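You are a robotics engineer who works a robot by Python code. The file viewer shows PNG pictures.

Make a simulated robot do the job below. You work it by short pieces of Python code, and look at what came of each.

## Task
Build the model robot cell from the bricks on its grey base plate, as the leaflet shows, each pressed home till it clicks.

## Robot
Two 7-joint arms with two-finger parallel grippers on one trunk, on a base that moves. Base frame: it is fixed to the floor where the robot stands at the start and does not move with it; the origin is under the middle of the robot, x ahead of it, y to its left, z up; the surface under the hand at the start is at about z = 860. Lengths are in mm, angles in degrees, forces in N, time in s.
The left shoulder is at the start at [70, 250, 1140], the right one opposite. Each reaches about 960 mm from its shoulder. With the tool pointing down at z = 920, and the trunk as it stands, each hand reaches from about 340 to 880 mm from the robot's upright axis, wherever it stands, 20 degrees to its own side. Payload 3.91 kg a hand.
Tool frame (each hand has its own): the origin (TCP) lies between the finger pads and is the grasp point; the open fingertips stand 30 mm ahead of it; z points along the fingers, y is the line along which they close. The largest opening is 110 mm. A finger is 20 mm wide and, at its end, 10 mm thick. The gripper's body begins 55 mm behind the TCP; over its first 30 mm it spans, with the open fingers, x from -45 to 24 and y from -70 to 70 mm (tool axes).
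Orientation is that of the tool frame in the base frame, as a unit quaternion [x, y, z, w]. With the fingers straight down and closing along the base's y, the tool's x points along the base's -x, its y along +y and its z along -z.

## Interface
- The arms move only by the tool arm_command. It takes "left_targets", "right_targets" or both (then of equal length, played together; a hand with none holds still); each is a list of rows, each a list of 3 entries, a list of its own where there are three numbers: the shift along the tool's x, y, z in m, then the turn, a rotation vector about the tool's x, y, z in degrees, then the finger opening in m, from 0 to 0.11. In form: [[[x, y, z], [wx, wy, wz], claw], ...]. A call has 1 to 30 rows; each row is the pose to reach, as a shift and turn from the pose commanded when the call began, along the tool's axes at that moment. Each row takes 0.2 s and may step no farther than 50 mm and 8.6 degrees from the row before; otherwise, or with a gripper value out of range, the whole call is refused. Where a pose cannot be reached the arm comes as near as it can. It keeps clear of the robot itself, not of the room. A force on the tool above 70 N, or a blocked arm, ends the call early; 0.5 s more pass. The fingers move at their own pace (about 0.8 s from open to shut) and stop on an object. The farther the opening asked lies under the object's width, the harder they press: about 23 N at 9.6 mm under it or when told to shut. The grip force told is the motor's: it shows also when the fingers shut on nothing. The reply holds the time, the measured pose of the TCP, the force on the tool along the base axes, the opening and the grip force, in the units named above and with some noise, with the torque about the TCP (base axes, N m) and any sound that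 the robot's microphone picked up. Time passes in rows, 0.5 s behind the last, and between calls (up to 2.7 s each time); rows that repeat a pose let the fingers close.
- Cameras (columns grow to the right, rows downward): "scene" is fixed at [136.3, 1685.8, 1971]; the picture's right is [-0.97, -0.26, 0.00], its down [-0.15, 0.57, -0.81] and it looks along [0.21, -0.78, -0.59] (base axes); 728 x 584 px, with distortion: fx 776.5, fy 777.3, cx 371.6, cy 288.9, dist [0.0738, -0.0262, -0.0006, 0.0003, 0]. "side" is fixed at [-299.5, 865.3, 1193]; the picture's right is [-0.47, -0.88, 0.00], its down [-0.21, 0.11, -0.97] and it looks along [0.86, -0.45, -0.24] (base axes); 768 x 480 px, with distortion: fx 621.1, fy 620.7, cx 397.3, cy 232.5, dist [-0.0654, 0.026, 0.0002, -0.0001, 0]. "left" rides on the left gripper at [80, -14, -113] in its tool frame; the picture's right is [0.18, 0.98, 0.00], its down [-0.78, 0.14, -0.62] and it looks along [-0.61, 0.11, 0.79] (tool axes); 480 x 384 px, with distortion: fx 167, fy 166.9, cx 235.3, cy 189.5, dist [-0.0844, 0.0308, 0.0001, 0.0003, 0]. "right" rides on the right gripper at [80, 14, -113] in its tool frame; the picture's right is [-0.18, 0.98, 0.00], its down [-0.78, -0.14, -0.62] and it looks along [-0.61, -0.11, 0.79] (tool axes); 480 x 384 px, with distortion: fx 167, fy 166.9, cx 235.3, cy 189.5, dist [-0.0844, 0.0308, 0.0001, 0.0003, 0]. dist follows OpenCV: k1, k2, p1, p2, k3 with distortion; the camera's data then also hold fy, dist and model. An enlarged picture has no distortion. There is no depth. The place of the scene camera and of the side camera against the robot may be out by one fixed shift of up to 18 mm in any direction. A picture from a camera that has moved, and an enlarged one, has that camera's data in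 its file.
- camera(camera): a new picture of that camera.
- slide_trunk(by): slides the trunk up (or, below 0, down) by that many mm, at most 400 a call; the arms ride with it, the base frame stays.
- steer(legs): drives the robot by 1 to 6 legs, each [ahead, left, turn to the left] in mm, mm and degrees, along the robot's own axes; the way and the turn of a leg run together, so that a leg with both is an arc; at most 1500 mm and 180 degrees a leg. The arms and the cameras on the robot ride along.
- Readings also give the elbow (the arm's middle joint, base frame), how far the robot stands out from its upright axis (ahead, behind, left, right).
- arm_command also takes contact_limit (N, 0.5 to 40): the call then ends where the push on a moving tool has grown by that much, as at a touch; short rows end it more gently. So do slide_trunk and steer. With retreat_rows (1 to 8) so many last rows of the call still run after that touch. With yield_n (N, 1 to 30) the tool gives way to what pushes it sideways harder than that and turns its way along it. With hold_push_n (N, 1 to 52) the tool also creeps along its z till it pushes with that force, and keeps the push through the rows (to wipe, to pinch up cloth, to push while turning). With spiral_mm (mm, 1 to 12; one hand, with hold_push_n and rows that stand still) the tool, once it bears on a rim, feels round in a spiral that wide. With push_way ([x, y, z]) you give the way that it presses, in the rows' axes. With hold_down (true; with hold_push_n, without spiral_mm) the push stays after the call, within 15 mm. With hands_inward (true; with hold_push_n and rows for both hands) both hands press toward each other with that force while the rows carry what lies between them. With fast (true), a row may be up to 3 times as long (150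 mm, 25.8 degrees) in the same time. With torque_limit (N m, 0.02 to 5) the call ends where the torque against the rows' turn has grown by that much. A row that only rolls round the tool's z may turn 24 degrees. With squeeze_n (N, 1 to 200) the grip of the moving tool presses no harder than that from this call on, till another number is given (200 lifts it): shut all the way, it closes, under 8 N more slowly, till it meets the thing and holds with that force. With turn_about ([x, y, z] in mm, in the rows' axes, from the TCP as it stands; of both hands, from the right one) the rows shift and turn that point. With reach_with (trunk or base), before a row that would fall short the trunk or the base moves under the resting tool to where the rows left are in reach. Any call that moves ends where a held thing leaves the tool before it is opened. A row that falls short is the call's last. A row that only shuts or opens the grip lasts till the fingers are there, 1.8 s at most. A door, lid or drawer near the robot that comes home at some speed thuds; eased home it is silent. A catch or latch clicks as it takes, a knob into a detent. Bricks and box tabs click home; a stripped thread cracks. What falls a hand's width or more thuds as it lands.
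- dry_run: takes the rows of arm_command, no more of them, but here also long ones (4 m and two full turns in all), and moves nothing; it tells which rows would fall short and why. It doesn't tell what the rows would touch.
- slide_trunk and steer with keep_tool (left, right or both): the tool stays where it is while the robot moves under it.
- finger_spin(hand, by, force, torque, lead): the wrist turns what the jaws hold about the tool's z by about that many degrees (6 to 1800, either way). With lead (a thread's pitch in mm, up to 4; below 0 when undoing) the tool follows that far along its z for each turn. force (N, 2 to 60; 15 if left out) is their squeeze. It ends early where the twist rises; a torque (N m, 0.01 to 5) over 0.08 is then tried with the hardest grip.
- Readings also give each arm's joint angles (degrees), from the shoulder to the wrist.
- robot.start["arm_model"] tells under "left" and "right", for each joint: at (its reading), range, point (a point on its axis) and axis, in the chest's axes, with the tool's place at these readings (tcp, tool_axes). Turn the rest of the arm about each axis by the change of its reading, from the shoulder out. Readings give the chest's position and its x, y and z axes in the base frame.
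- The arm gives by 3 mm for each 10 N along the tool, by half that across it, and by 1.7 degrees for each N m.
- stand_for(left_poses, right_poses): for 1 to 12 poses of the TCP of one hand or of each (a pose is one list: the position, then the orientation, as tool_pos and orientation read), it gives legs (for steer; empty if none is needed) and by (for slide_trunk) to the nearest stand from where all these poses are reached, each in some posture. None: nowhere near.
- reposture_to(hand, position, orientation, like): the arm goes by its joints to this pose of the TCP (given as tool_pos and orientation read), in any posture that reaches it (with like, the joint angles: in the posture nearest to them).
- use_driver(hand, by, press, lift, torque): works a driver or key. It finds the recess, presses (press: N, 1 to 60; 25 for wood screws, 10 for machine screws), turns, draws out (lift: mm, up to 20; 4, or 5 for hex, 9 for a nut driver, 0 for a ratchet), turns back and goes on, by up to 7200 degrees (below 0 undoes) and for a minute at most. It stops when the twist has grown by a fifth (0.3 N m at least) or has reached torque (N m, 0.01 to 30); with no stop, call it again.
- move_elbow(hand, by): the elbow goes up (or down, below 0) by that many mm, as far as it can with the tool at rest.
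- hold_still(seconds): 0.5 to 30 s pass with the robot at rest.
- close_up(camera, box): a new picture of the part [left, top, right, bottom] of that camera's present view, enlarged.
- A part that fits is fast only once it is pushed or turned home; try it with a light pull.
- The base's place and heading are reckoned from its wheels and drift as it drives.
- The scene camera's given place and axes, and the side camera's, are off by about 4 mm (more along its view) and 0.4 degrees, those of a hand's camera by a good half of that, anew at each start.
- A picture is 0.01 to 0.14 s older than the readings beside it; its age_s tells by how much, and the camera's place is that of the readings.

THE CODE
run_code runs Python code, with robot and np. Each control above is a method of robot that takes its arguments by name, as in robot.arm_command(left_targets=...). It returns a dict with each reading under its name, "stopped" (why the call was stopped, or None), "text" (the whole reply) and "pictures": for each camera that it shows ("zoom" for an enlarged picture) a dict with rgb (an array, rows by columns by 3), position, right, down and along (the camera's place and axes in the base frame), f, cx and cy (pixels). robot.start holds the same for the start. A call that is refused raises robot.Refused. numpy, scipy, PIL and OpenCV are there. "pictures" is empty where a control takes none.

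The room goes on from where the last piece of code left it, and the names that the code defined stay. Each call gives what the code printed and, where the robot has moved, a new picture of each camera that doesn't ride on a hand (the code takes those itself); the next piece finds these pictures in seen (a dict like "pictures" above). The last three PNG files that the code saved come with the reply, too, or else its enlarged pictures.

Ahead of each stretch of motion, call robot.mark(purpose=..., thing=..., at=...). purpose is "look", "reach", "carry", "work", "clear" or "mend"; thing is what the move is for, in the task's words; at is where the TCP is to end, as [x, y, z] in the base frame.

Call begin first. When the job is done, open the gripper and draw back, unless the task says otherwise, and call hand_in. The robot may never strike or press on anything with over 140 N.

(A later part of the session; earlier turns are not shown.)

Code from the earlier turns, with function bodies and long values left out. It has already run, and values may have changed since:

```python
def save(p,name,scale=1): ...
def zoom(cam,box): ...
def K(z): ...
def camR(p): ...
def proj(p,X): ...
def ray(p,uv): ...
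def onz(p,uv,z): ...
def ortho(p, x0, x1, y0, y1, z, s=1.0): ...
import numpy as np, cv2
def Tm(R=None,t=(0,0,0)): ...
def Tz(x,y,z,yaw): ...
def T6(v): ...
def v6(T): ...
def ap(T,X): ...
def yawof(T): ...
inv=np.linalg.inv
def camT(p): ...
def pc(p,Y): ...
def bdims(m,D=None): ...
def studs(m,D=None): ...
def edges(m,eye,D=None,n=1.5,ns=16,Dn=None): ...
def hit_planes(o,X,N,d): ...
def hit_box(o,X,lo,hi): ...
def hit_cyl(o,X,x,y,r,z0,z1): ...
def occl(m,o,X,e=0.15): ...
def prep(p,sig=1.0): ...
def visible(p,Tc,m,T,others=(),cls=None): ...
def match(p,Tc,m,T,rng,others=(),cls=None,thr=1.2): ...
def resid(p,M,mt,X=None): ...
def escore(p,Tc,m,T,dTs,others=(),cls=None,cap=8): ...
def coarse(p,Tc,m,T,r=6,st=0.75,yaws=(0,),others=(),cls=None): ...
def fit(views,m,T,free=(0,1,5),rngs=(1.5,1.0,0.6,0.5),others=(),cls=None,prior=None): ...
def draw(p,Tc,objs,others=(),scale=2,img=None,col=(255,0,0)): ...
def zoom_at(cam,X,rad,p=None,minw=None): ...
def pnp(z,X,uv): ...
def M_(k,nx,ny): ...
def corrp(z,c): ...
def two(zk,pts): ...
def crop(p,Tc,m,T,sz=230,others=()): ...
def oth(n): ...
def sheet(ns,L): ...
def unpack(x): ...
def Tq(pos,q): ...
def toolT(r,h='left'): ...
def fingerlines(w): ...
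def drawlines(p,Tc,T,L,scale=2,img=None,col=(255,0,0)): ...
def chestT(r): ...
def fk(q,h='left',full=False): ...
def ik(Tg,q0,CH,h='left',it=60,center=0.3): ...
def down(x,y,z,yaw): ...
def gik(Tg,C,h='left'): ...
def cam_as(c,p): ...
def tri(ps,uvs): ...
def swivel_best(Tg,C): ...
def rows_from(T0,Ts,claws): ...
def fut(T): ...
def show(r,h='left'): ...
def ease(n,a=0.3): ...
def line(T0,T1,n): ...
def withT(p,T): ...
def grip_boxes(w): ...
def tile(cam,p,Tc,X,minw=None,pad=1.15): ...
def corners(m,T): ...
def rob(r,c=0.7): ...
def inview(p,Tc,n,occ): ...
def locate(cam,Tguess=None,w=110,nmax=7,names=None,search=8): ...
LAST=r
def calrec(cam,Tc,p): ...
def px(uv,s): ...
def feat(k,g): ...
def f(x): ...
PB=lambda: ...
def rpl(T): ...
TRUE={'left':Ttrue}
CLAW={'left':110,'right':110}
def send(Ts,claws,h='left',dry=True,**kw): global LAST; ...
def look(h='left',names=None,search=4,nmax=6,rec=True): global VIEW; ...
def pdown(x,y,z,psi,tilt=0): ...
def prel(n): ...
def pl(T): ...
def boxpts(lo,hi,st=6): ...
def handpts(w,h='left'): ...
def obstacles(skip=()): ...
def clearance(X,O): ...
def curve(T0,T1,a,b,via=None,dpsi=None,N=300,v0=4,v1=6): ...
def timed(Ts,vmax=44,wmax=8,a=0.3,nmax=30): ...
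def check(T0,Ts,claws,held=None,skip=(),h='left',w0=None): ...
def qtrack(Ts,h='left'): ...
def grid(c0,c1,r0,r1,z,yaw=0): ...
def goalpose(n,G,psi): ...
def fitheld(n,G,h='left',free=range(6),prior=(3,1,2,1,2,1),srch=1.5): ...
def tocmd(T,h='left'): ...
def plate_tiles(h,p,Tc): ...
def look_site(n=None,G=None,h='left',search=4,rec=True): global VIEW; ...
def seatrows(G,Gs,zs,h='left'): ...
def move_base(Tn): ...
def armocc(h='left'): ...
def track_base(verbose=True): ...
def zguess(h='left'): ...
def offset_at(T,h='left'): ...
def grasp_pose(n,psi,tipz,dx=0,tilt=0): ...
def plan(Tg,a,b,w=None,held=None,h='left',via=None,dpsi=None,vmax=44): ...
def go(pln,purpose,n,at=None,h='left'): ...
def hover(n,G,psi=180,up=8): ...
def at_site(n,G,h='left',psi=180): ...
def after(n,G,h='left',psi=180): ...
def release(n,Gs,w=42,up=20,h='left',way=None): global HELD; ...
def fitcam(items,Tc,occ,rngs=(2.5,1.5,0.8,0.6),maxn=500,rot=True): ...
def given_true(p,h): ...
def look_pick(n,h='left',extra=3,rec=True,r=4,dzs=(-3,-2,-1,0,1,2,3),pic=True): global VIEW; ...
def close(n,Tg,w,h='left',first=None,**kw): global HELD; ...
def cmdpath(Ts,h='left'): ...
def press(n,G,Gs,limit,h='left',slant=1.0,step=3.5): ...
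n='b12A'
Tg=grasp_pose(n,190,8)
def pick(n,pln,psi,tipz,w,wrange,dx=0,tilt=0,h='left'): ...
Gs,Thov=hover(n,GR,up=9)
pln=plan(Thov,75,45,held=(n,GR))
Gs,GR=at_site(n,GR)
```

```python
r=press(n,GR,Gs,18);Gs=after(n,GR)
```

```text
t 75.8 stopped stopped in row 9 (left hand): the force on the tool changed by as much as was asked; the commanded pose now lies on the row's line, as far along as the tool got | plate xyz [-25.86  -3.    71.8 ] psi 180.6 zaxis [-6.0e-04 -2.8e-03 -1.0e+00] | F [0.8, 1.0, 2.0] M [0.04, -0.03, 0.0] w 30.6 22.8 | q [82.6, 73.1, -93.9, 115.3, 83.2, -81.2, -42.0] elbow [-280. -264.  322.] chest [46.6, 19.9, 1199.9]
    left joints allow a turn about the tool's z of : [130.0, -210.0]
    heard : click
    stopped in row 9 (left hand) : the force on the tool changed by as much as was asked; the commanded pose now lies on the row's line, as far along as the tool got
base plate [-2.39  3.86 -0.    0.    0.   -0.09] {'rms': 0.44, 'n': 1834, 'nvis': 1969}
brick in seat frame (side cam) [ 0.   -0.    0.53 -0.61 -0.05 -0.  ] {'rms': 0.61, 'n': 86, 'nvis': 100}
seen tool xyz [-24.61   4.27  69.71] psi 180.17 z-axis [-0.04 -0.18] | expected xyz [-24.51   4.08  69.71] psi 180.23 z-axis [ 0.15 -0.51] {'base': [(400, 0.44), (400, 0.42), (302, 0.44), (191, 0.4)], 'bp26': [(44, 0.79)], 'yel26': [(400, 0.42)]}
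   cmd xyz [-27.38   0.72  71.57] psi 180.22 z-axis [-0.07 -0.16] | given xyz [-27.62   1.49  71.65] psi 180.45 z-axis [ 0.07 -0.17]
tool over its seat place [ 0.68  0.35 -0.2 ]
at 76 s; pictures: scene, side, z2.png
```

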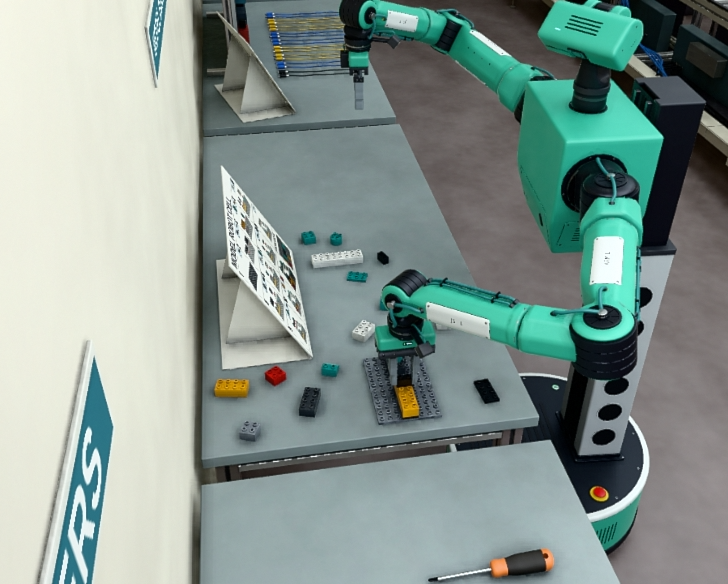

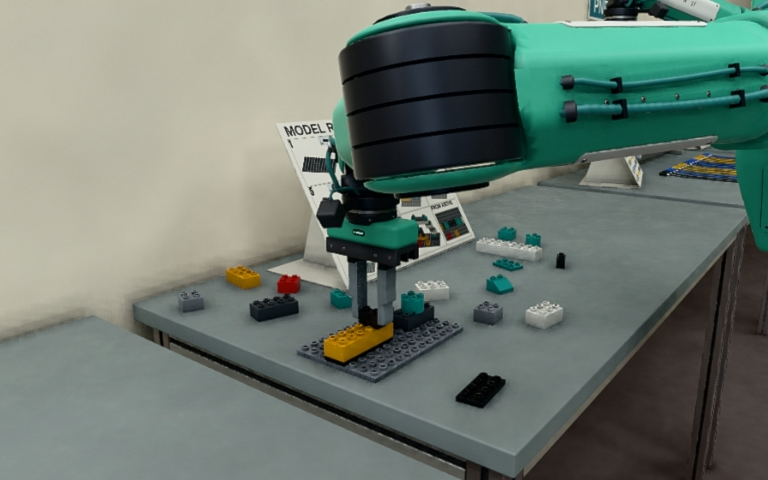

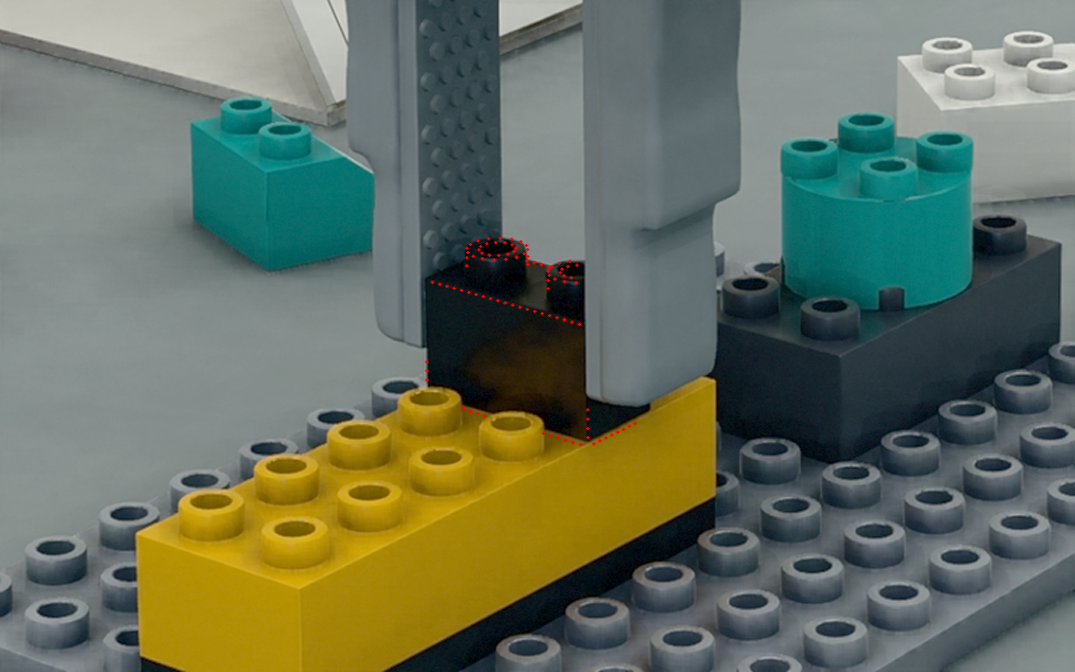

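```python
release(n,Gs,w=44,up=26)
n='b12B';Tg=grasp_pose(n,150,8);pln=plan(Tg,20,68,w=44)
```

```text
t 77.5 stopped None | plate xyz [-25.44  -2.9   96.5 ] psi 180.5 zaxis [-6.0e-04 -2.8e-03 -1.0e+00] | F [-0.9, 0.5, 0.1] M [0.01, 0.0, -0.02] w 43.4 0.1 | q [84.4, 73.7, -92.0, 116.2, 85.2, -84.2, -42.1] elbow [-283. -270.  331.] chest [46.7, 20.2, 1200.1]
    left joints allow a turn about the tool's z of : [130.0, -210.0]
base plate [-2.38  3.68 -0.    0.    0.   -0.09] {'rms': 0.44, 'n': 1895, 'nvis': 2033}
seen tool xyz [-24.97   3.03  94.89] psi 180.15 z-axis [ 0.05 -0.15] | expected xyz [-24.51   4.08  94.51] psi 180.17 z-axis [-0.04 -0.18] {'base': [(400, 0.43), (400, 0.41), (400, 0.42), (400, 0.41)], 'darkB': [(199, 0.64)], 'yel26': [(400, 0.42)], 'b12A': [(183, 0.7)]}
   cmd xyz [-27.38   0.72  96.18] psi 180.22 z-axis [-0.07 -0.16] | given xyz [-28.79   0.1   97.34] psi 180.34 z-axis [ 0.02 -0.33]
offset now [ 2.4   2.3  -1.29] at hover [ 2.86  3.36 -1.66]
b12A let go, in seat frame [ 0.    0.    0.45 -0.81  0.34 -0.  ] {'rms': 0.6, 'n': 149, 'nvis': 168}
16 rows to xyz [463.69 -46.61  38.  ] psi 111.00 z-axis [0. 0.]
clear: 14 b12A, 22 b12A, 33 b12A, 34 roundB, 34 roundB, 51 roundB, 58 greyB, 56 slopeB, 56 slopeB, 55 slopeB, 62 slopeB, 51 b12B, 40 b12B, 14 b12B, 6 b12B, 6 b12B
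ik: worst err 0.0, least margin 23 at row 4, end q [ 83.   6. -99.  96.  82. -81. -63.]
every row is in reach
at 77 s; pictures: scene, side, z2.png
```

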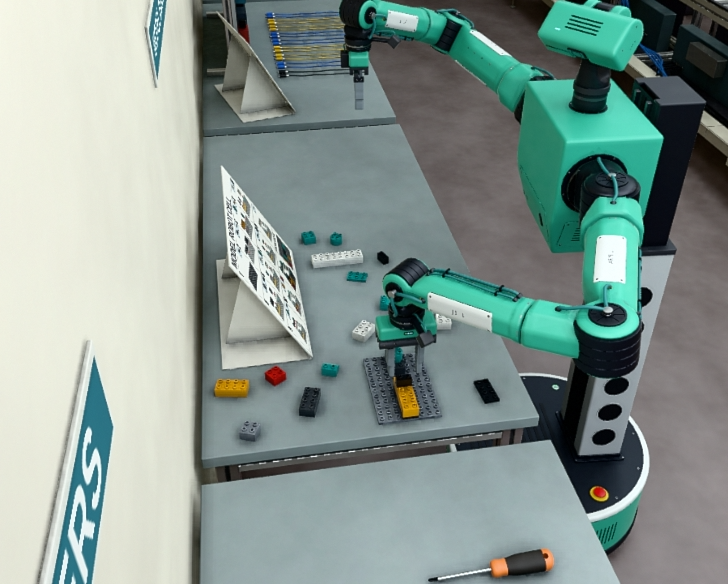

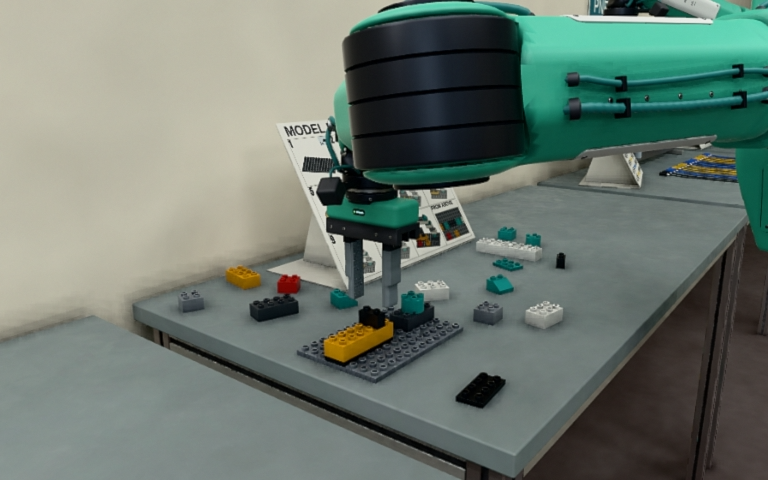

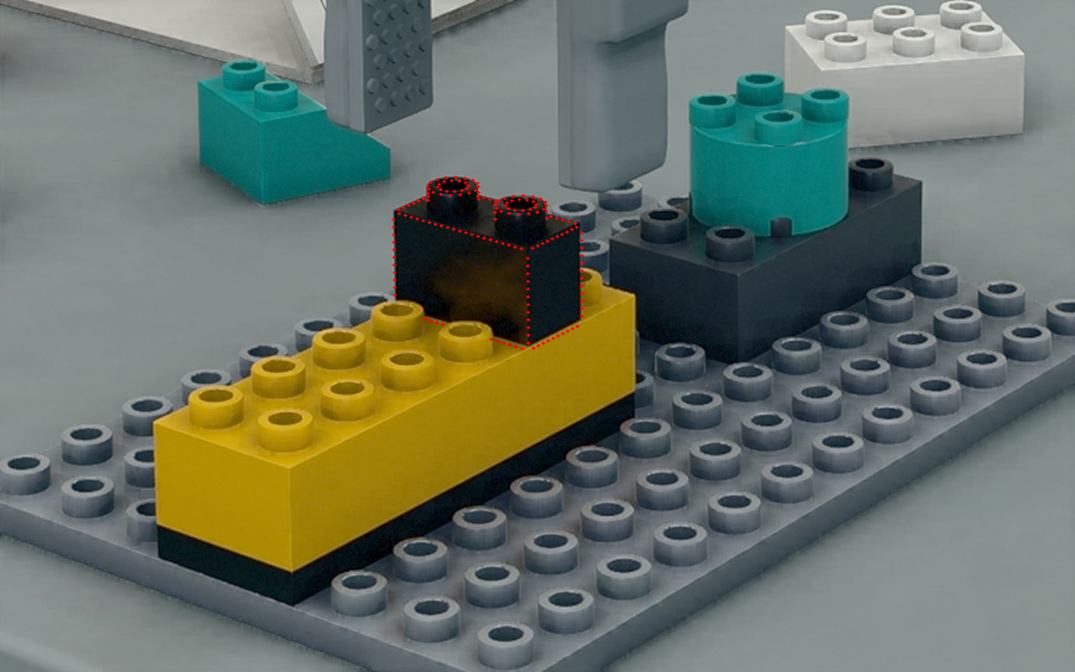

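```python
GR=pick(n,pln,150,8,20,(28,33))
Gs,Thov=hover(n,GR,up=9);pln=plan(Thov,80,55,held=(n,GR))
```

```text
t 81.7 stopped None | plate xyz [462.32 -49.28  40.6 ] psi 111.32 zaxis [-0.0059  0.0022 -1.    ] | F [0.8, 0.6, 0.6] M [0.0, -0.01, -0.02] w 43.4 0.0 | q [81.1, 6.1, -96.6, 96.3, 80.1, -83.8, -62.7] elbow [ 93. -36. 278.] chest [48.4, 17.3, 1198.8]
    left joints allow a turn about the tool's z of : [110.0, -250.0]
seen tool xyz [464.22 -46.    39.71] psi 111.07 z-axis [-0.19 -0.02] | expected xyz [463.69 -46.61  38.  ] psi 111.00 z-axis [-0.  0.] {'b12B': [(176, 0.77)], 'roundA': [(219, 0.54)]}
   cmd xyz [459.52 -47.43  39.66] psi 111.08 z-axis [-0.11  0.07] | given xyz [459.01 -48.02  41.54] psi 111.26 z-axis [-0.26 -0.11]
held b12B in tool [-0.74 -0.54 39.71] rot [-0.18  0.05 -0.38] {'rms': 0.6, 'n': 181, 'nvis': 185}
left to go [-0.97 -0.05 -1.71]
t 82.8 stopped None | plate xyz [463.12 -50.65  38.5 ] psi 111.32 zaxis [-0.0059  0.0022 -1.    ] | F [-0.1, 0.1, 2.8] M [0.01, 0.03, 0.0] w 30.4 22.6 | q [81.0, 6.0, -96.7, 96.3, 80.0, -83.7, -62.7] elbow [ 93. -33. 277.] chest [48.2, 17.2, 1198.9]
    left_mean force : [0.58, -0.22, 3.2]
    right_mean force : [0.04, -0.11, 0.04]
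    left joints allow a turn about the tool's z of : [110.0, -250.0]
seen tool xyz [463.97 -46.35  37.88] psi 110.89 z-axis [-0.31 -0.12] | expected xyz [463.85 -46.89  38.  ] psi 111.07 z-axis [-0.19 -0.02] {'b12B': [(122, 0.83)], 'roundA': [(219, 0.55)]}
   cmd xyz [459.16 -48.32  37.95] psi 111.08 z-axis [-0.11  0.07] | given xyz [459.19 -48.86  39.17] psi 111.08 z-axis [-0.38 -0.2 ]
held b12B in tool [-0.75  0.04 37.88] rot [-0.33  0.   -0.08] {'rms': 0.65, 'n': 122, 'nvis': 129}
19 rows to xyz [-75.13   3.97  78.88] psi 179.99 z-axis [-0.   -0.33]
clear: 3 table, 15 table, 37 table, 53 white28, 73 white28, 76 slopeB, 61 slopeB, 61 slopeB, 63 slopeB, 68 greyB, 66 roundB, 44 roundB, 42 roundB, 43 roundB, 36 b12A, 33 b12A, 28 yel26, 11 yel26, 5 yel26
ik: worst err 0.0, least margin 23 at row 10, end q [ 86.  78. -97. 112.  86. -80. -51.]
every row is in reach
at 83 s; pictures: scene, side, z1.png
```

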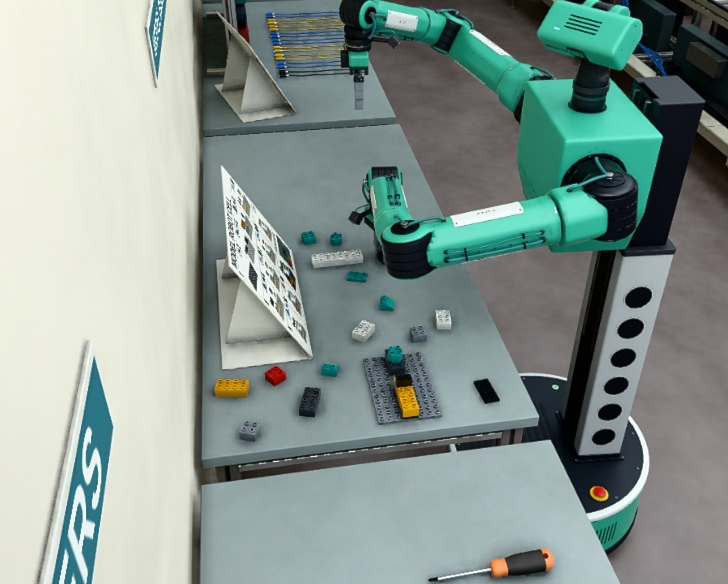

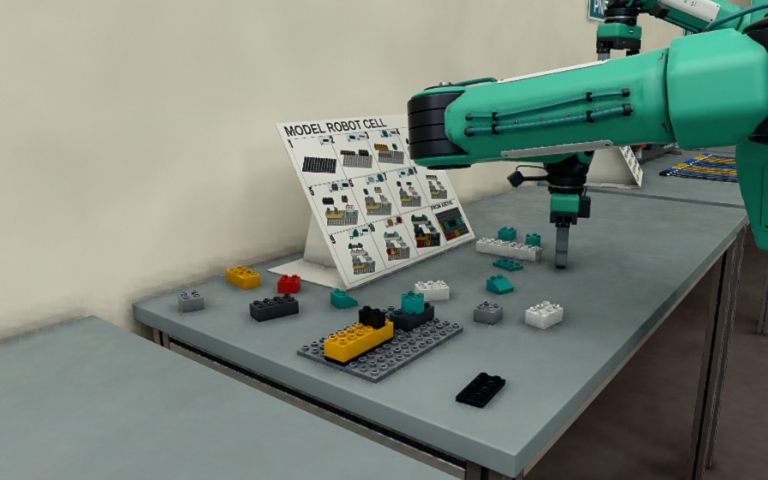

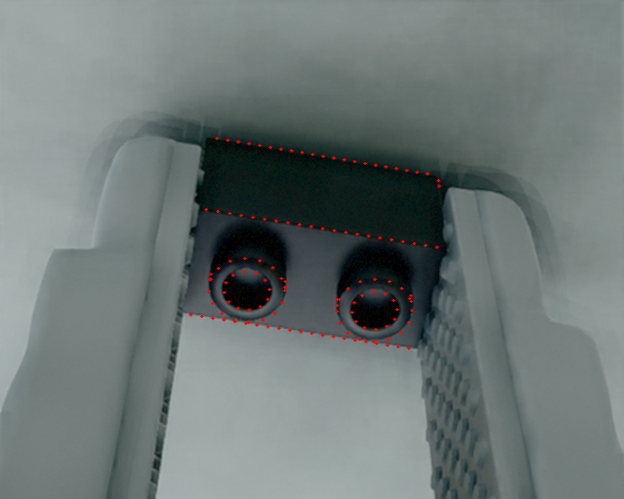

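```python
def place(n,pln,G,limit,h='left',psi=180,step=3.5):
    Gs=goalpose(n,G,psi);go(pln,'carry',n,Gs@inv(G),h=h);Gs,G2=at_site(n,G,h,psi)
    e=v6(inv(Gs)@TRUE[h]@G2)
    assert np.linalg.norm(e[:2])<2.2 and 5.5<e[2]<13 and np.abs(e[3:]).max()<1.2 and np.linalg.norm((G2-G)[:3,3])<0.8,e
    r=press(n,G2,Gs,limit,h,step=step);return after(n,G2,h,psi),G2
Gs,GR=place(n,pln,GR,18)
```

```text
t 87.8 stopped None | plate xyz [-75.88  -2.5   78.8 ] psi 180.18 zaxis [-0.004  -0.0049 -1.    ] | F [0.4, 0.1, 0.9] M [-0.02, 0.0, -0.02] w 30.4 22.9 | q [80.9, 78.0, -91.2, 112.6, 84.3, -81.7, -50.1] elbow [-294. -298.  327.] chest [47.1, 20.2, 1201.7]
    left joints allow a turn about the tool's z of : [120.0, -220.0]
base plate [-2.38  3.67 -0.    0.    0.   -0.08] {'rms': 0.44, 'n': 1865, 'nvis': 1992}
seen tool xyz [-75.12   4.82  77.26] psi 179.91 z-axis [-0.04 -0.29] | expected xyz [-75.13   3.97  78.88] psi 179.99 z-axis [-0.   -0.33] {'base': [(400, 0.51), (400, 0.5), (80, 0.35), (45, 0.43)], 'yel26': [(225, 0.37)]}
   cmd xyz [-77.95   1.08  78.83] psi 180.07 z-axis [-0.1 -0.4] | given xyz [-76.88   1.17  79.73] psi 180.12 z-axis [ 0.08 -0.33]
held b12B in tool [-0.91 -0.14 37.88] rot [-0.33  0.   -0.03] {'rms': 0.75, 'n': 116, 'nvis': 130}
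brick in seat frame (hand cam) [-0.14 -0.72  7.37 -0.03 -0.03 -0.04]
   side cam [-0.43 -1.59  7.36] {'rms': 0.58, 'n': 90, 'nvis': 99}
t 90.1 stopped stopped in row 9 (left hand): the force on the tool changed by as much as was asked; the commanded pose now lies on the row's line, as far along as the tool got | plate xyz [-74.56  -1.76  70.5 ] psi 180.17 zaxis [-0.004  -0.0049 -1.    ] | F [0.1, 1.2, 1.8] M [0.03, -0.04, 0.04] w 30.4 22.8 | q [79.8, 77.8, -91.0, 112.4, 83.6, -80.8, -50.0] elbow [-294. -298.  325.] chest [47.2, 20.2, 1201.4]
    left joints allow a turn about the tool's z of : [120.0, -220.0]
    heard : click
    stopped in row 9 (left hand) : the force on the tool changed by as much as was asked; the commanded pose now lies on the row's line, as far along as the tool got
base plate [-2.79  4.41 -0.    0.    0.   -0.29] {'rms': 0.44, 'n': 1847, 'nvis': 1980}
brick in seat frame (side cam) [-0.   -0.    0.36  1.12 -0.3   0.  ] {'rms': 0.59, 'n': 82, 'nvis': 89}
seen tool xyz [-74.97   5.17  69.42] psi 179.89 z-axis [-0.09 -0.2 ] | expected xyz [-75.27   4.09  69.68] psi 179.91 z-axis [-0.04 -0.29] {'base': [(400, 0.51), (400, 0.51), (48, 0.35), (33, 0.41)], 'yel26': [(239, 0.35)]}
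   cmd xyz [-78.1    0.35  71.46] psi 180.07 z-axis [-0.1 -0.4] | given xyz [-78.13   0.1   71.82] psi 180.09 z-axis [-0.01 -0.27]
tool over its seat place [ 0.72  0.04 -0.46]
at 90 s; pictures: scene, side, z1.png, z2.png
```

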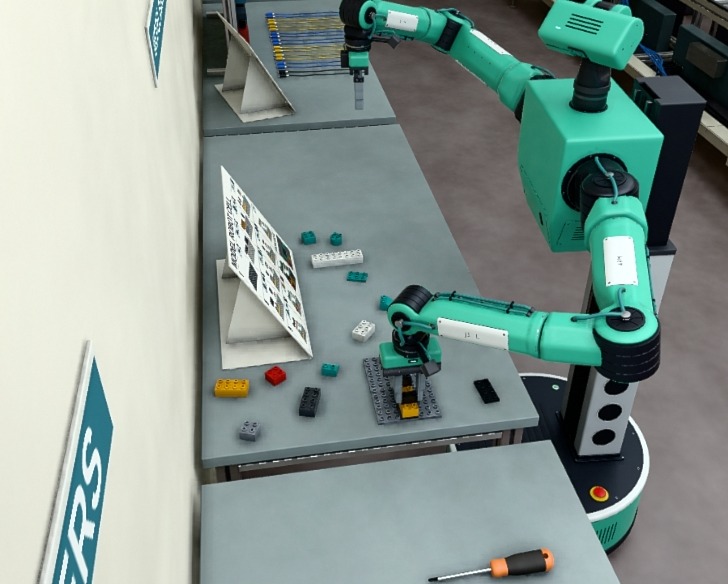

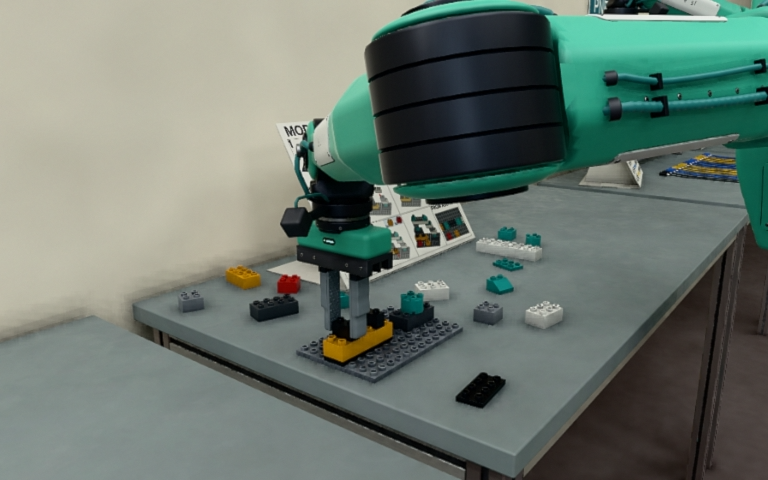

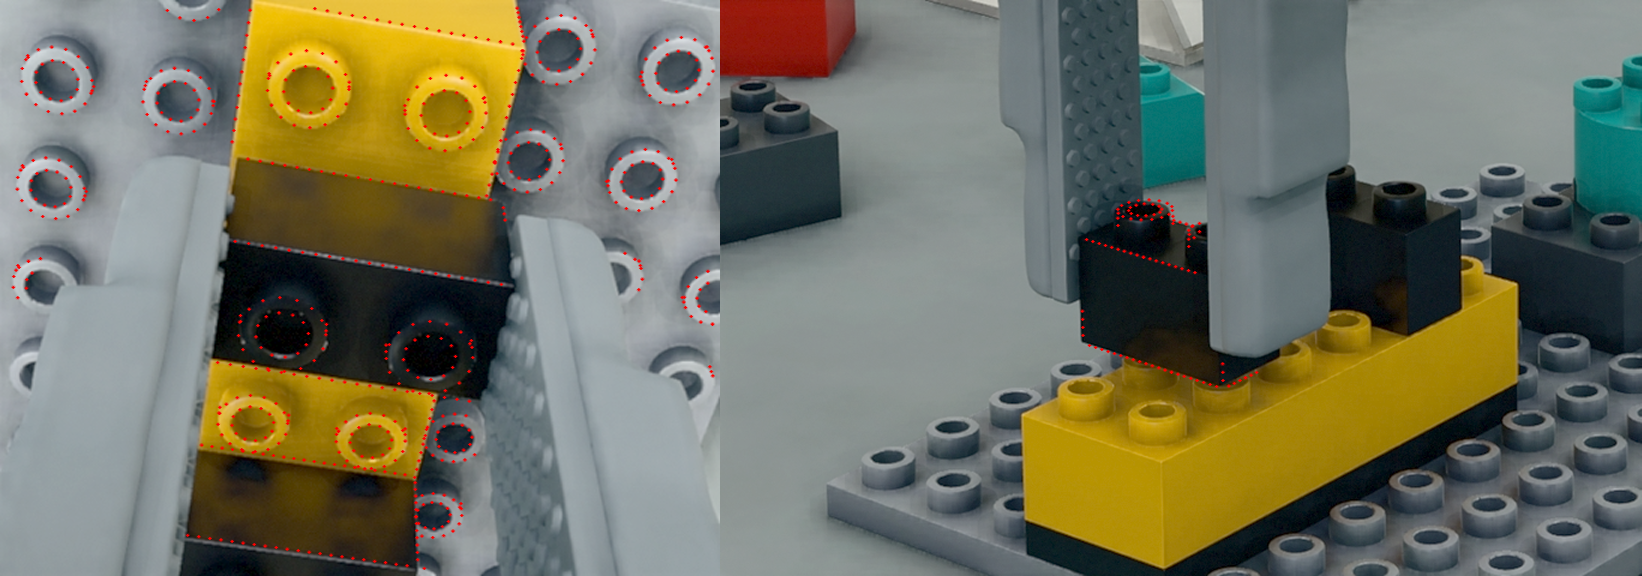

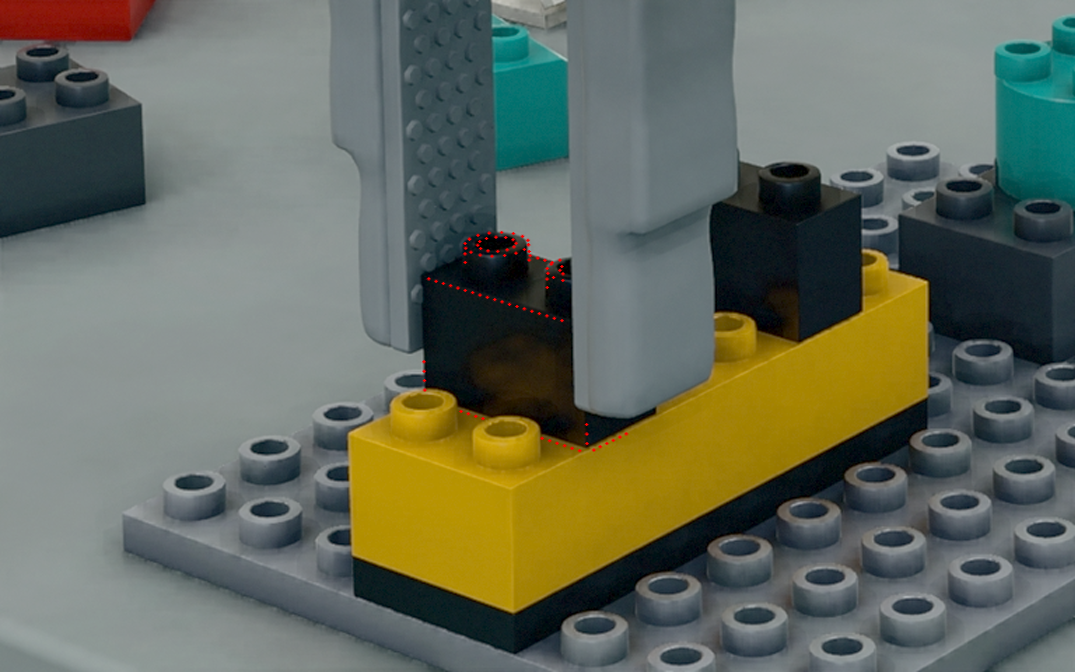

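```python
def pick(n,pln,psi,tipz,w,wrange,dx=0,tilt=0,h='left'):
    go(pln,'reach',n,h=h);G=look_pick(n,h)
    Tg=grasp_pose(n,psi,tipz,dx,tilt);d=Tg[:3,3]-TRUE[h][:3,3];print('left to go',d.round(2))
    assert np.linalg.norm(d[:2])<3 and abs(d[2])<4
    first=[CLAW[h]-3.5,35] if np.linalg.norm(d)>0.8 else None
    G=close(n,Tg,w,h,first=first)
    assert wrange[0]<LAST[h+'_grip_width']<wrange[1]
    return G
release(n,Gs,w=44,up=26)
n='whiteB';Tg=grasp_pose(n,180,8,dx=8);pln=plan(Tg,18,62,w=44)
```

```text
t 91.8 stopped None | plate xyz [-75.5   -3.57  96.7 ] psi 180.38 zaxis [-0.004  -0.0049 -1.    ] | F [0.6, -0.1, 0.1] M [0.0, 0.0, -0.01] w 44.7 0.1 | q [81.4, 78.4, -89.1, 113.3, 85.4, -83.9, -50.1] elbow [-293. -303.  330.] chest [47.1, 20.2, 1201.7]
    left joints allow a turn about the tool's z of : [120.0, -220.0]
base plate [-2.73  4.16 -0.    0.    0.   -0.26] {'rms': 0.45, 'n': 1837, 'nvis': 1976}
seen tool xyz [-74.96   3.92  94.36] psi 179.97 z-axis [ 0.08 -0.04] | expected xyz [-75.27   4.09  93.93] psi 179.89 z-axis [-0.09 -0.2 ] {'base': [(400, 0.47), (400, 0.44), (153, 0.36), (216, 0.35)], 'yel26': [(368, 0.44)], 'b12A': [(183, 0.64)], 'b12B': [(187, 0.71)]}
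   cmd xyz [-78.1    0.35  95.5 ] psi 180.07 z-axis [-0.1 -0.4] | given xyz [-77.29  -0.16  96.69] psi 180.07 z-axis [ 0.05 -0.33]
offset now [ 3.14  3.56 -1.14] at hover [ 2.83  3.74 -1.58]
b12B let go, in seat frame [-0.   -0.    0.42  0.91 -0.18 -0.  ] {'rms': 0.61, 'n': 151, 'nvis': 166}
11 rows to xyz [ 182.97 -134.22   38.  ] psi 170.67 z-axis [0. 0.]
clear: 15 b12B, 21 b12B, 24 b12A, 25 b12A, 30 roundB, 39 roundB, 49 greyB, 44 whiteB, 21 whiteB, 6 whiteB, 6 whiteB
ik: worst err 0.0, least margin 6 at row 8, end q [ 75.  50. -97. 136.  70. -84.  -7.]
every row is in reach
at 92 s; pictures: scene, side, z2.png
```

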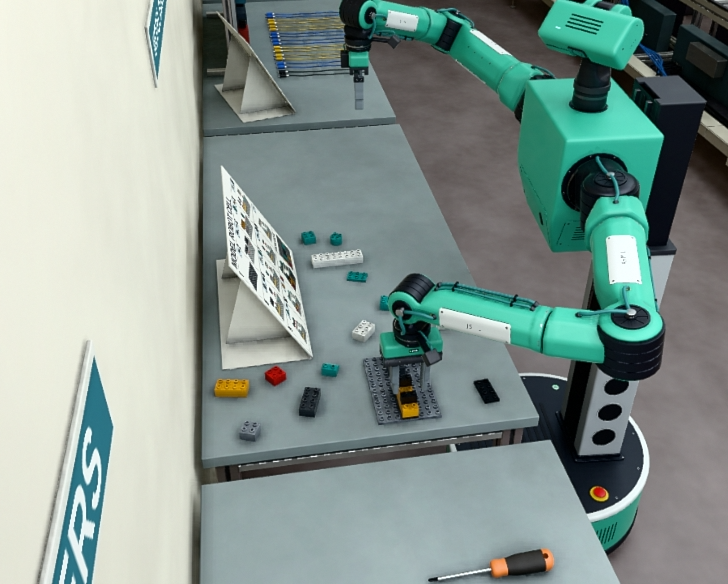

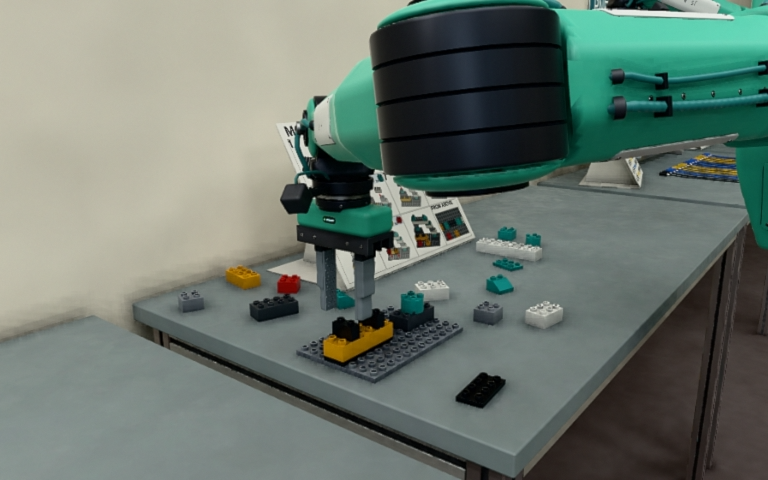

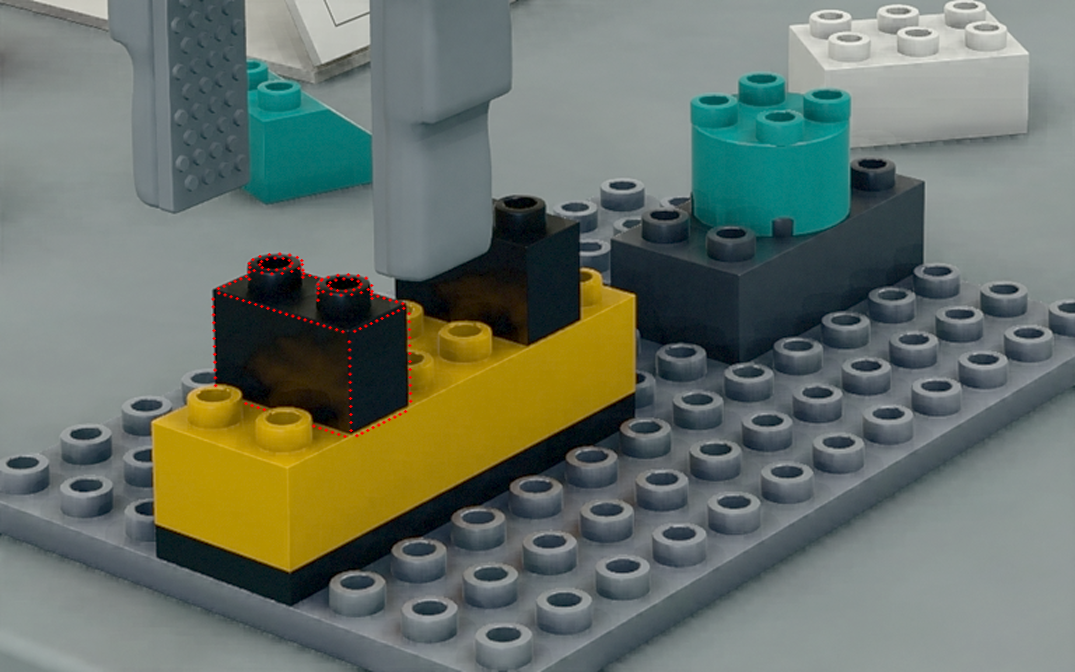

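```python
GR=pick(n,pln,180,8,20,(28,33),dx=8)
Gs,Thov=hover(n,GR,up=9);pln=plan(Thov,72,32,held=(n,GR))
```

```text
t 95.0 stopped None | plate xyz [ 184.07 -137.76   40.9 ] psi 170.87 zaxis [-4.5e-03 -1.0e-04 -1.0e+00] | F [0.1, 0.3, 0.1] M [0.02, -0.01, -0.02] w 44.7 0.1 | q [75.0, 49.7, -96.1, 136.2, 70.3, -85.3, -6.7] elbow [-186. -145.  273.] chest [46.7, 19.5, 1200.6]
    left joints allow a turn about the tool's z of : [170.0, -190.0]
seen tool xyz [ 182.86 -133.1    39.29] psi 170.43 z-axis [-0.13  0.04] | expected xyz [ 182.97 -134.22   38.  ] psi 170.67 z-axis [-0. -0.] {'whiteB': [(300, 0.56)], 'greyB': [(286, 0.63)], 'whiteA': [(300, 0.52)]}
   cmd xyz [ 179.97 -135.65   39.58] psi 170.75 z-axis [-0.11 -0.06] | given xyz [ 179.09 -136.31   41.67] psi 170.62 z-axis [-0.09 -0.08]
held whiteB in tool [-8.24 -1.11 39.27] rot [0.01 0.13 0.22] {'rms': 0.51, 'n': 334, 'nvis': 343}
left to go [-1.05 -0.44 -1.29]
t 96.4 stopped None | plate xyz [ 182.5  -139.02   40.1 ] psi 170.87 zaxis [-0.0062 -0.0011 -1.    ] | F [0.1, -0.1, 1.2] M [0.04, -0.01, 0.01] w 30.6 23.3 | q [74.8, 49.7, -96.3, 136.3, 70.1, -85.2, -6.6] elbow [-183. -144.  271.] chest [46.6, 19.5, 1200.6]
    left_mean force : [0.04, 0.21, 0.26]
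    right_mean force : [0.11, 0.02, -0.16]
    left joints allow a turn about the tool's z of : [170.0, -190.0]
seen tool xyz [ 182.8  -134.22   37.71] psi 170.49 z-axis [-0.21 -0.02] | expected xyz [ 182.81 -134.24   38.  ] psi 170.43 z-axis [-0.13  0.04] {'whiteB': [(285, 0.6)], 'greyB': [(282, 0.66)], 'whiteA': [(300, 0.51)]}
   cmd xyz [ 179.93 -136.79   38.28] psi 170.75 z-axis [-0.11 -0.06] | given xyz [ 180.67 -136.6    39.65] psi 170.68 z-axis [-0.18 -0.13]
held whiteB in tool [-7.950e+00 -3.000e-02  3.768e+01] rot [-0.06  0.21  0.31] {'rms': 0.5, 'n': 289, 'nvis': 296}
8 rows to xyz [61.47  3.98 91.51] psi 179.43 z-axis [-0.21 -0.05]
clear: 7 table, 30 greyB, 43 greyB, 52 greyB, 39 roundB, 33 roundB, 18 roundB, 4 roundB
ik: worst err 0.0, least margin 6 at row 1, end q [ 84.  63. -92. 118.  84. -84. -31.]
every row is in reach
at 96 s; pictures: scene, side, z1.png
```

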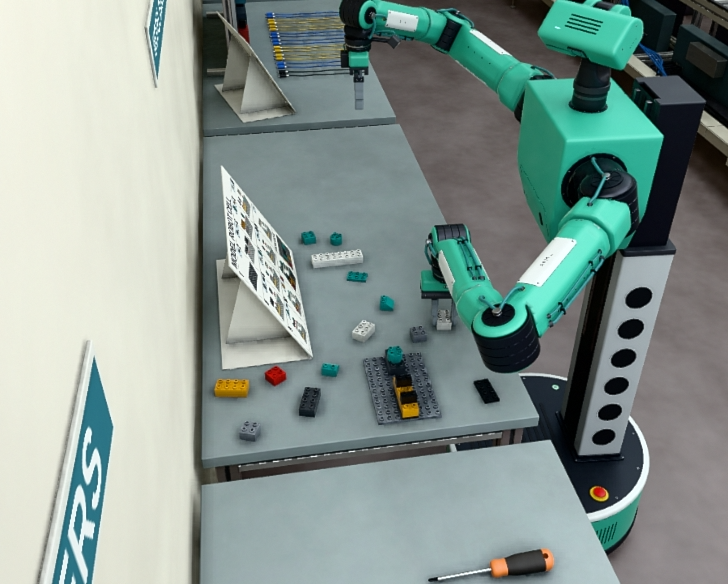

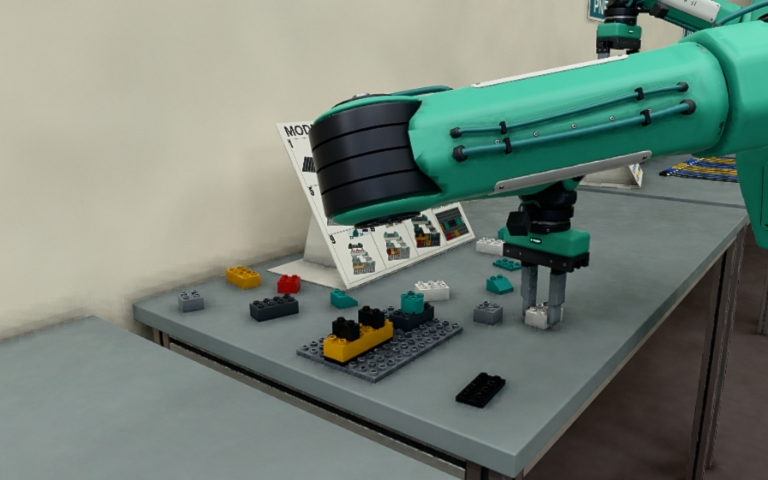

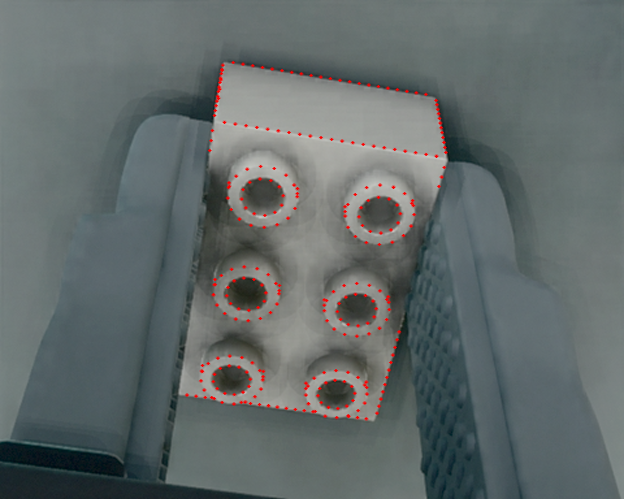

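```python
Gs,GR=place(n,pln,GR,22)
```

```text
t 98.6 stopped None | plate xyz [61.29 -1.34 91.5 ] psi 179.94 zaxis [-2.8e-03  6.0e-04 -1.0e+00] | F [-0.9, -0.7, 0.4] M [0.02, -0.02, 0.0] w 30.6 23.2 | q [80.8, 63.4, -89.0, 118.0, 82.8, -85.6, -30.7] elbow [-249. -212.  316.] chest [47.0, 19.3, 1203.9]
    left joints allow a turn about the tool's z of : [140.0, -200.0]
base plate [-2.75  4.11 -0.    0.    0.   -0.27] {'rms': 0.44, 'n': 1825, 'nvis': 1978}
seen tool xyz [60.14  4.67 89.91] psi 179.44 z-axis [0.   0.04] | expected xyz [61.47  3.98 91.51] psi 179.43 z-axis [-0.21 -0.05] {'base': [(400, 0.52), (400, 0.44), (400, 0.41), (400, 0.38)], 'yel26': [(279, 0.42)], 'roundB': [(39, 0.86)], 'b12A': [(135, 0.65)]}
   cmd xyz [58.39  1.35 91.79] psi 179.51 z-axis [-0.31 -0.13] | given xyz [56.37  1.49 91.32] psi 179.67 z-axis [-0.03 -0.18]
held whiteB in tool [-7.94 -0.05 37.68] rot [-0.06  0.21  0.26] {'rms': 0.51, 'n': 293, 'nvis': 296}
brick in seat frame (hand cam) [ 1.17 -0.79  7.43 -0.1   0.21 -0.03]
   side cam [ 0.03 -2.04  7.31] {'rms': 0.62, 'n': 198, 'nvis': 209}
t 101.0 stopped stopped in row 10 (left hand): the force on the tool changed by as much as was asked; the commanded pose now lies on the row's line, as far along as the tool got | plate xyz [60.95 -1.34 83.7 ] psi 179.85 zaxis [-2.8e-03  6.0e-04 -1.0e+00] | F [0.9, 0.6, 1.3] M [-0.01, -0.04, 0.01] w 30.6 23.4 | q [79.7, 63.1, -89.0, 118.0, 81.9, -85.0, -30.5] elbow [-244. -208.  314.] chest [47.0, 19.3, 1203.6]
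    left joints allow a turn about the tool's z of : [140.0, -200.0]
    heard : click
    stopped in row 10 (left hand) : the force on the tool changed by as much as was asked; the commanded pose now lies on the row's line, as far along as the tool got
base plate [-2.6   4.27 -0.    0.    0.   -0.48] {'rms': 0.43, 'n': 1840, 'nvis': 1979}
brick in seat frame (side cam) [ 0.    0.    0.44  0.81 -0.49 -0.  ] {'rms': 0.59, 'n': 190, 'nvis': 205}
seen tool xyz [61.7   3.94 82.04] psi 179.46 z-axis [0.05 0.07] | expected xyz [61.3   3.87 82.48] psi 179.44 z-axis [0.   0.04] {'base': [(400, 0.54), (400, 0.45), (400, 0.42), (400, 0.37)], 'yel26': [(303, 0.47)], 'roundB': [(20, 0.97)], 'b12A': [(151, 0.64)]}
   cmd xyz [59.55  0.55 84.36] psi 179.51 z-axis [-0.31 -0.13] | given xyz [59.35  1.31 83.35] psi 179.67 z-axis [ 0.05 -0.11]
tool over its seat place [ 0.1   0.08 -0.47]
at 101 s; pictures: scene, side, z1.png, z2.png
```

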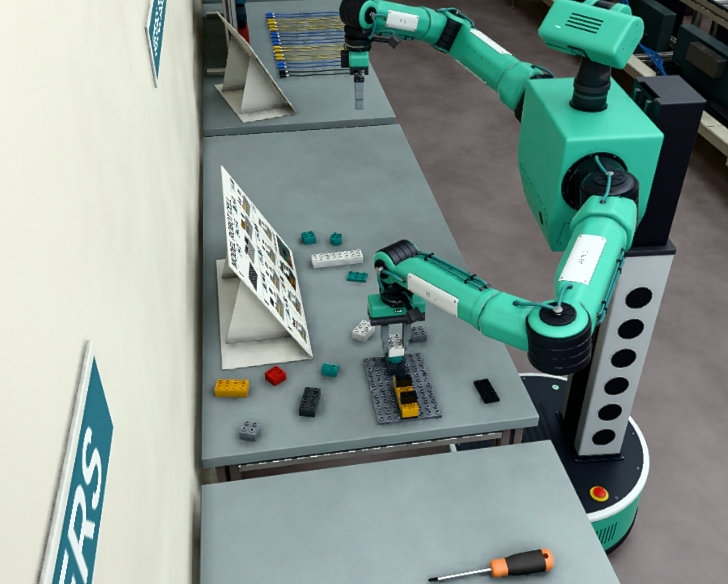

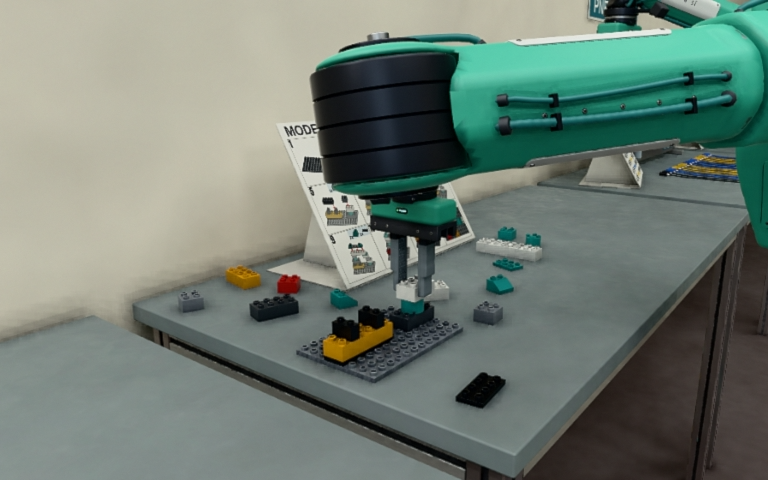

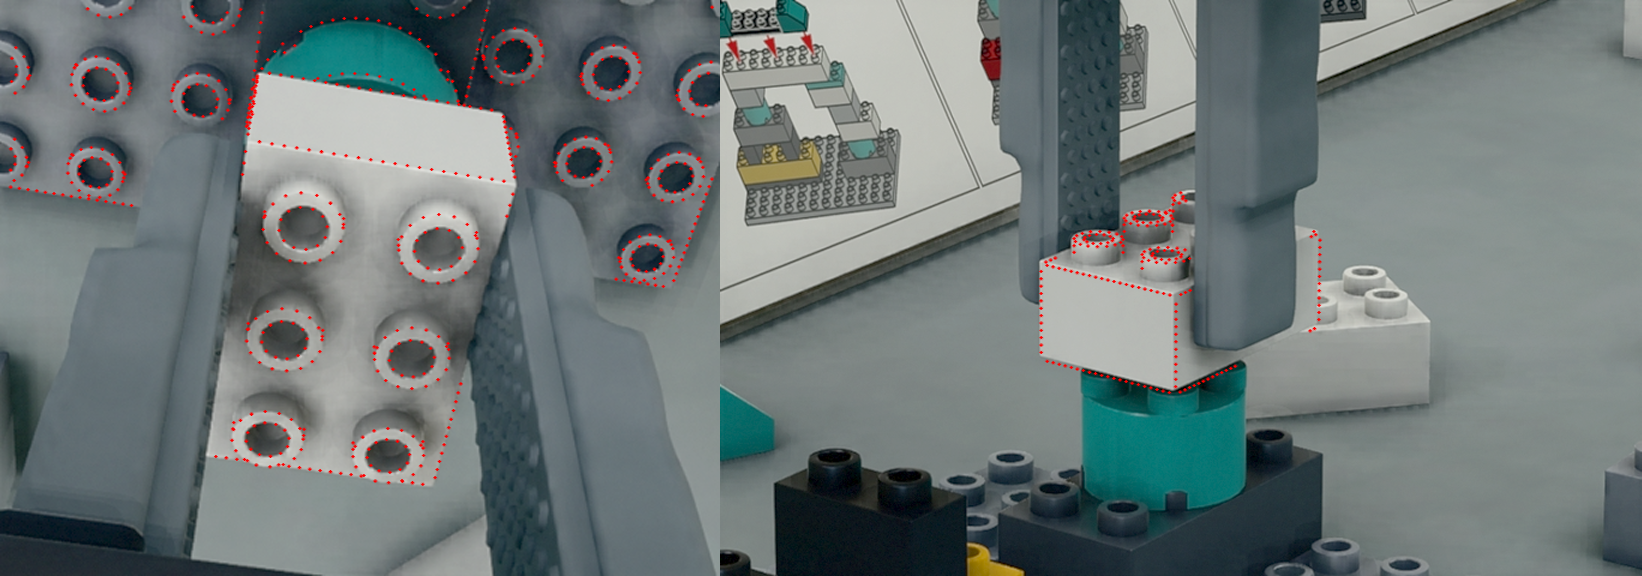

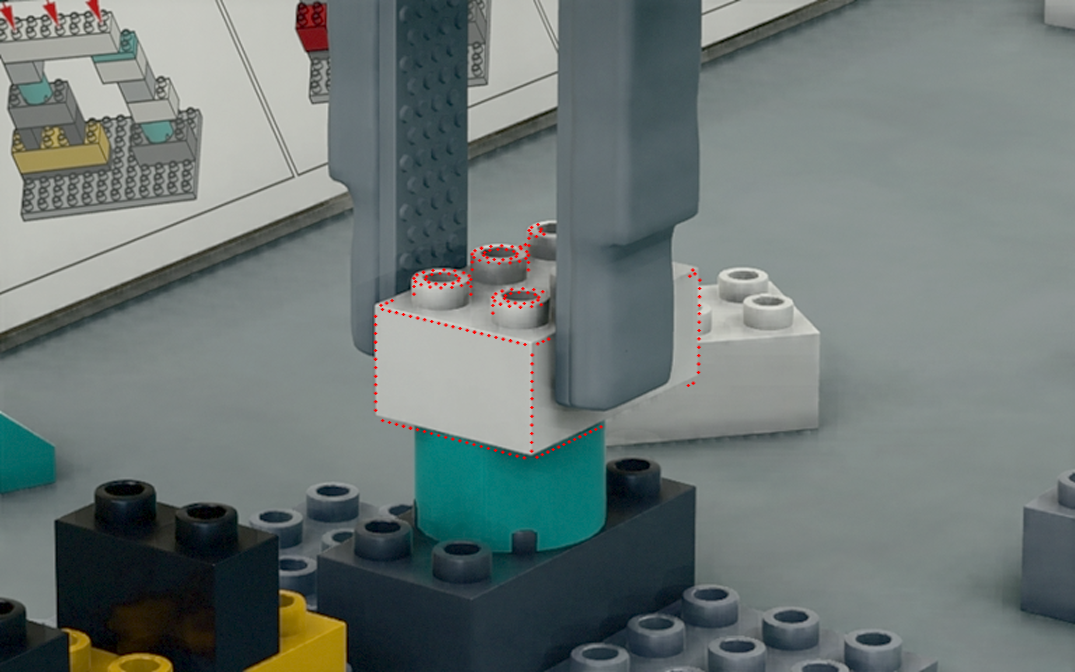

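```python
release(n,Gs,w=44,up=26)
n='greyB';Tg=grasp_pose(n,180,8);pln=plan(Tg,12,62,w=44)
```

```text
t 103.2 stopped None | plate xyz [ 62.16  -2.66 109.8 ] psi 180.06 zaxis [-2.8e-03  6.0e-04 -1.0e+00] | F [0.4, -0.1, 0.8] M [0.02, -0.01, -0.01] w 44.5 0.0 | q [81.6, 63.5, -87.2, 118.7, 84.3, -87.7, -30.4] elbow [-247. -209.  318.] chest [47.0, 19.3, 1203.9]
    left joints allow a turn about the tool's z of : [140.0, -200.0]
base plate [-2.49  4.   -0.    0.    0.   -0.49] {'rms': 0.44, 'n': 1840, 'nvis': 1978}
seen tool xyz [ 61.97   3.02 107.6 ] psi 179.46 z-axis [0.01 0.11] | expected xyz [ 61.3    3.87 107.6 ] psi 179.46 z-axis [0.05 0.07] {'base': [(400, 0.5), (400, 0.45), (400, 0.39), (400, 0.38)], 'roundB': [(34, 0.74)], 'b12A': [(149, 0.57)], 'whiteB': [(379, 0.46)]}
   cmd xyz [ 59.55   0.55 109.48] psi 179.51 z-axis [-0.31 -0.13] | given xyz [ 59.32  -0.18 109.68] psi 179.56 z-axis [ 0.04 -0.29]
offset now [ 2.42  2.47 -1.89] at hover [ 1.75  3.32 -1.88]
whiteB let go, in seat frame [ 0.   -0.    0.5   0.35  0.13 -0.  ] {'rms': 0.54, 'n': 285, 'nvis': 305}
6 rows to xyz [149.81 -67.37  38.  ] psi 182.89 z-axis [0. 0.]
clear: 14 whiteB, 14 whiteB, 12 whiteB, 33 whiteB, 6 greyB, 6 greyB
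ik: worst err 0.0, least margin 15 at row 3, end q [ 76.  54. -94. 127.  74. -83.  -8.]
every row is in reach
at 103 s; pictures: scene, side, z2.png
```

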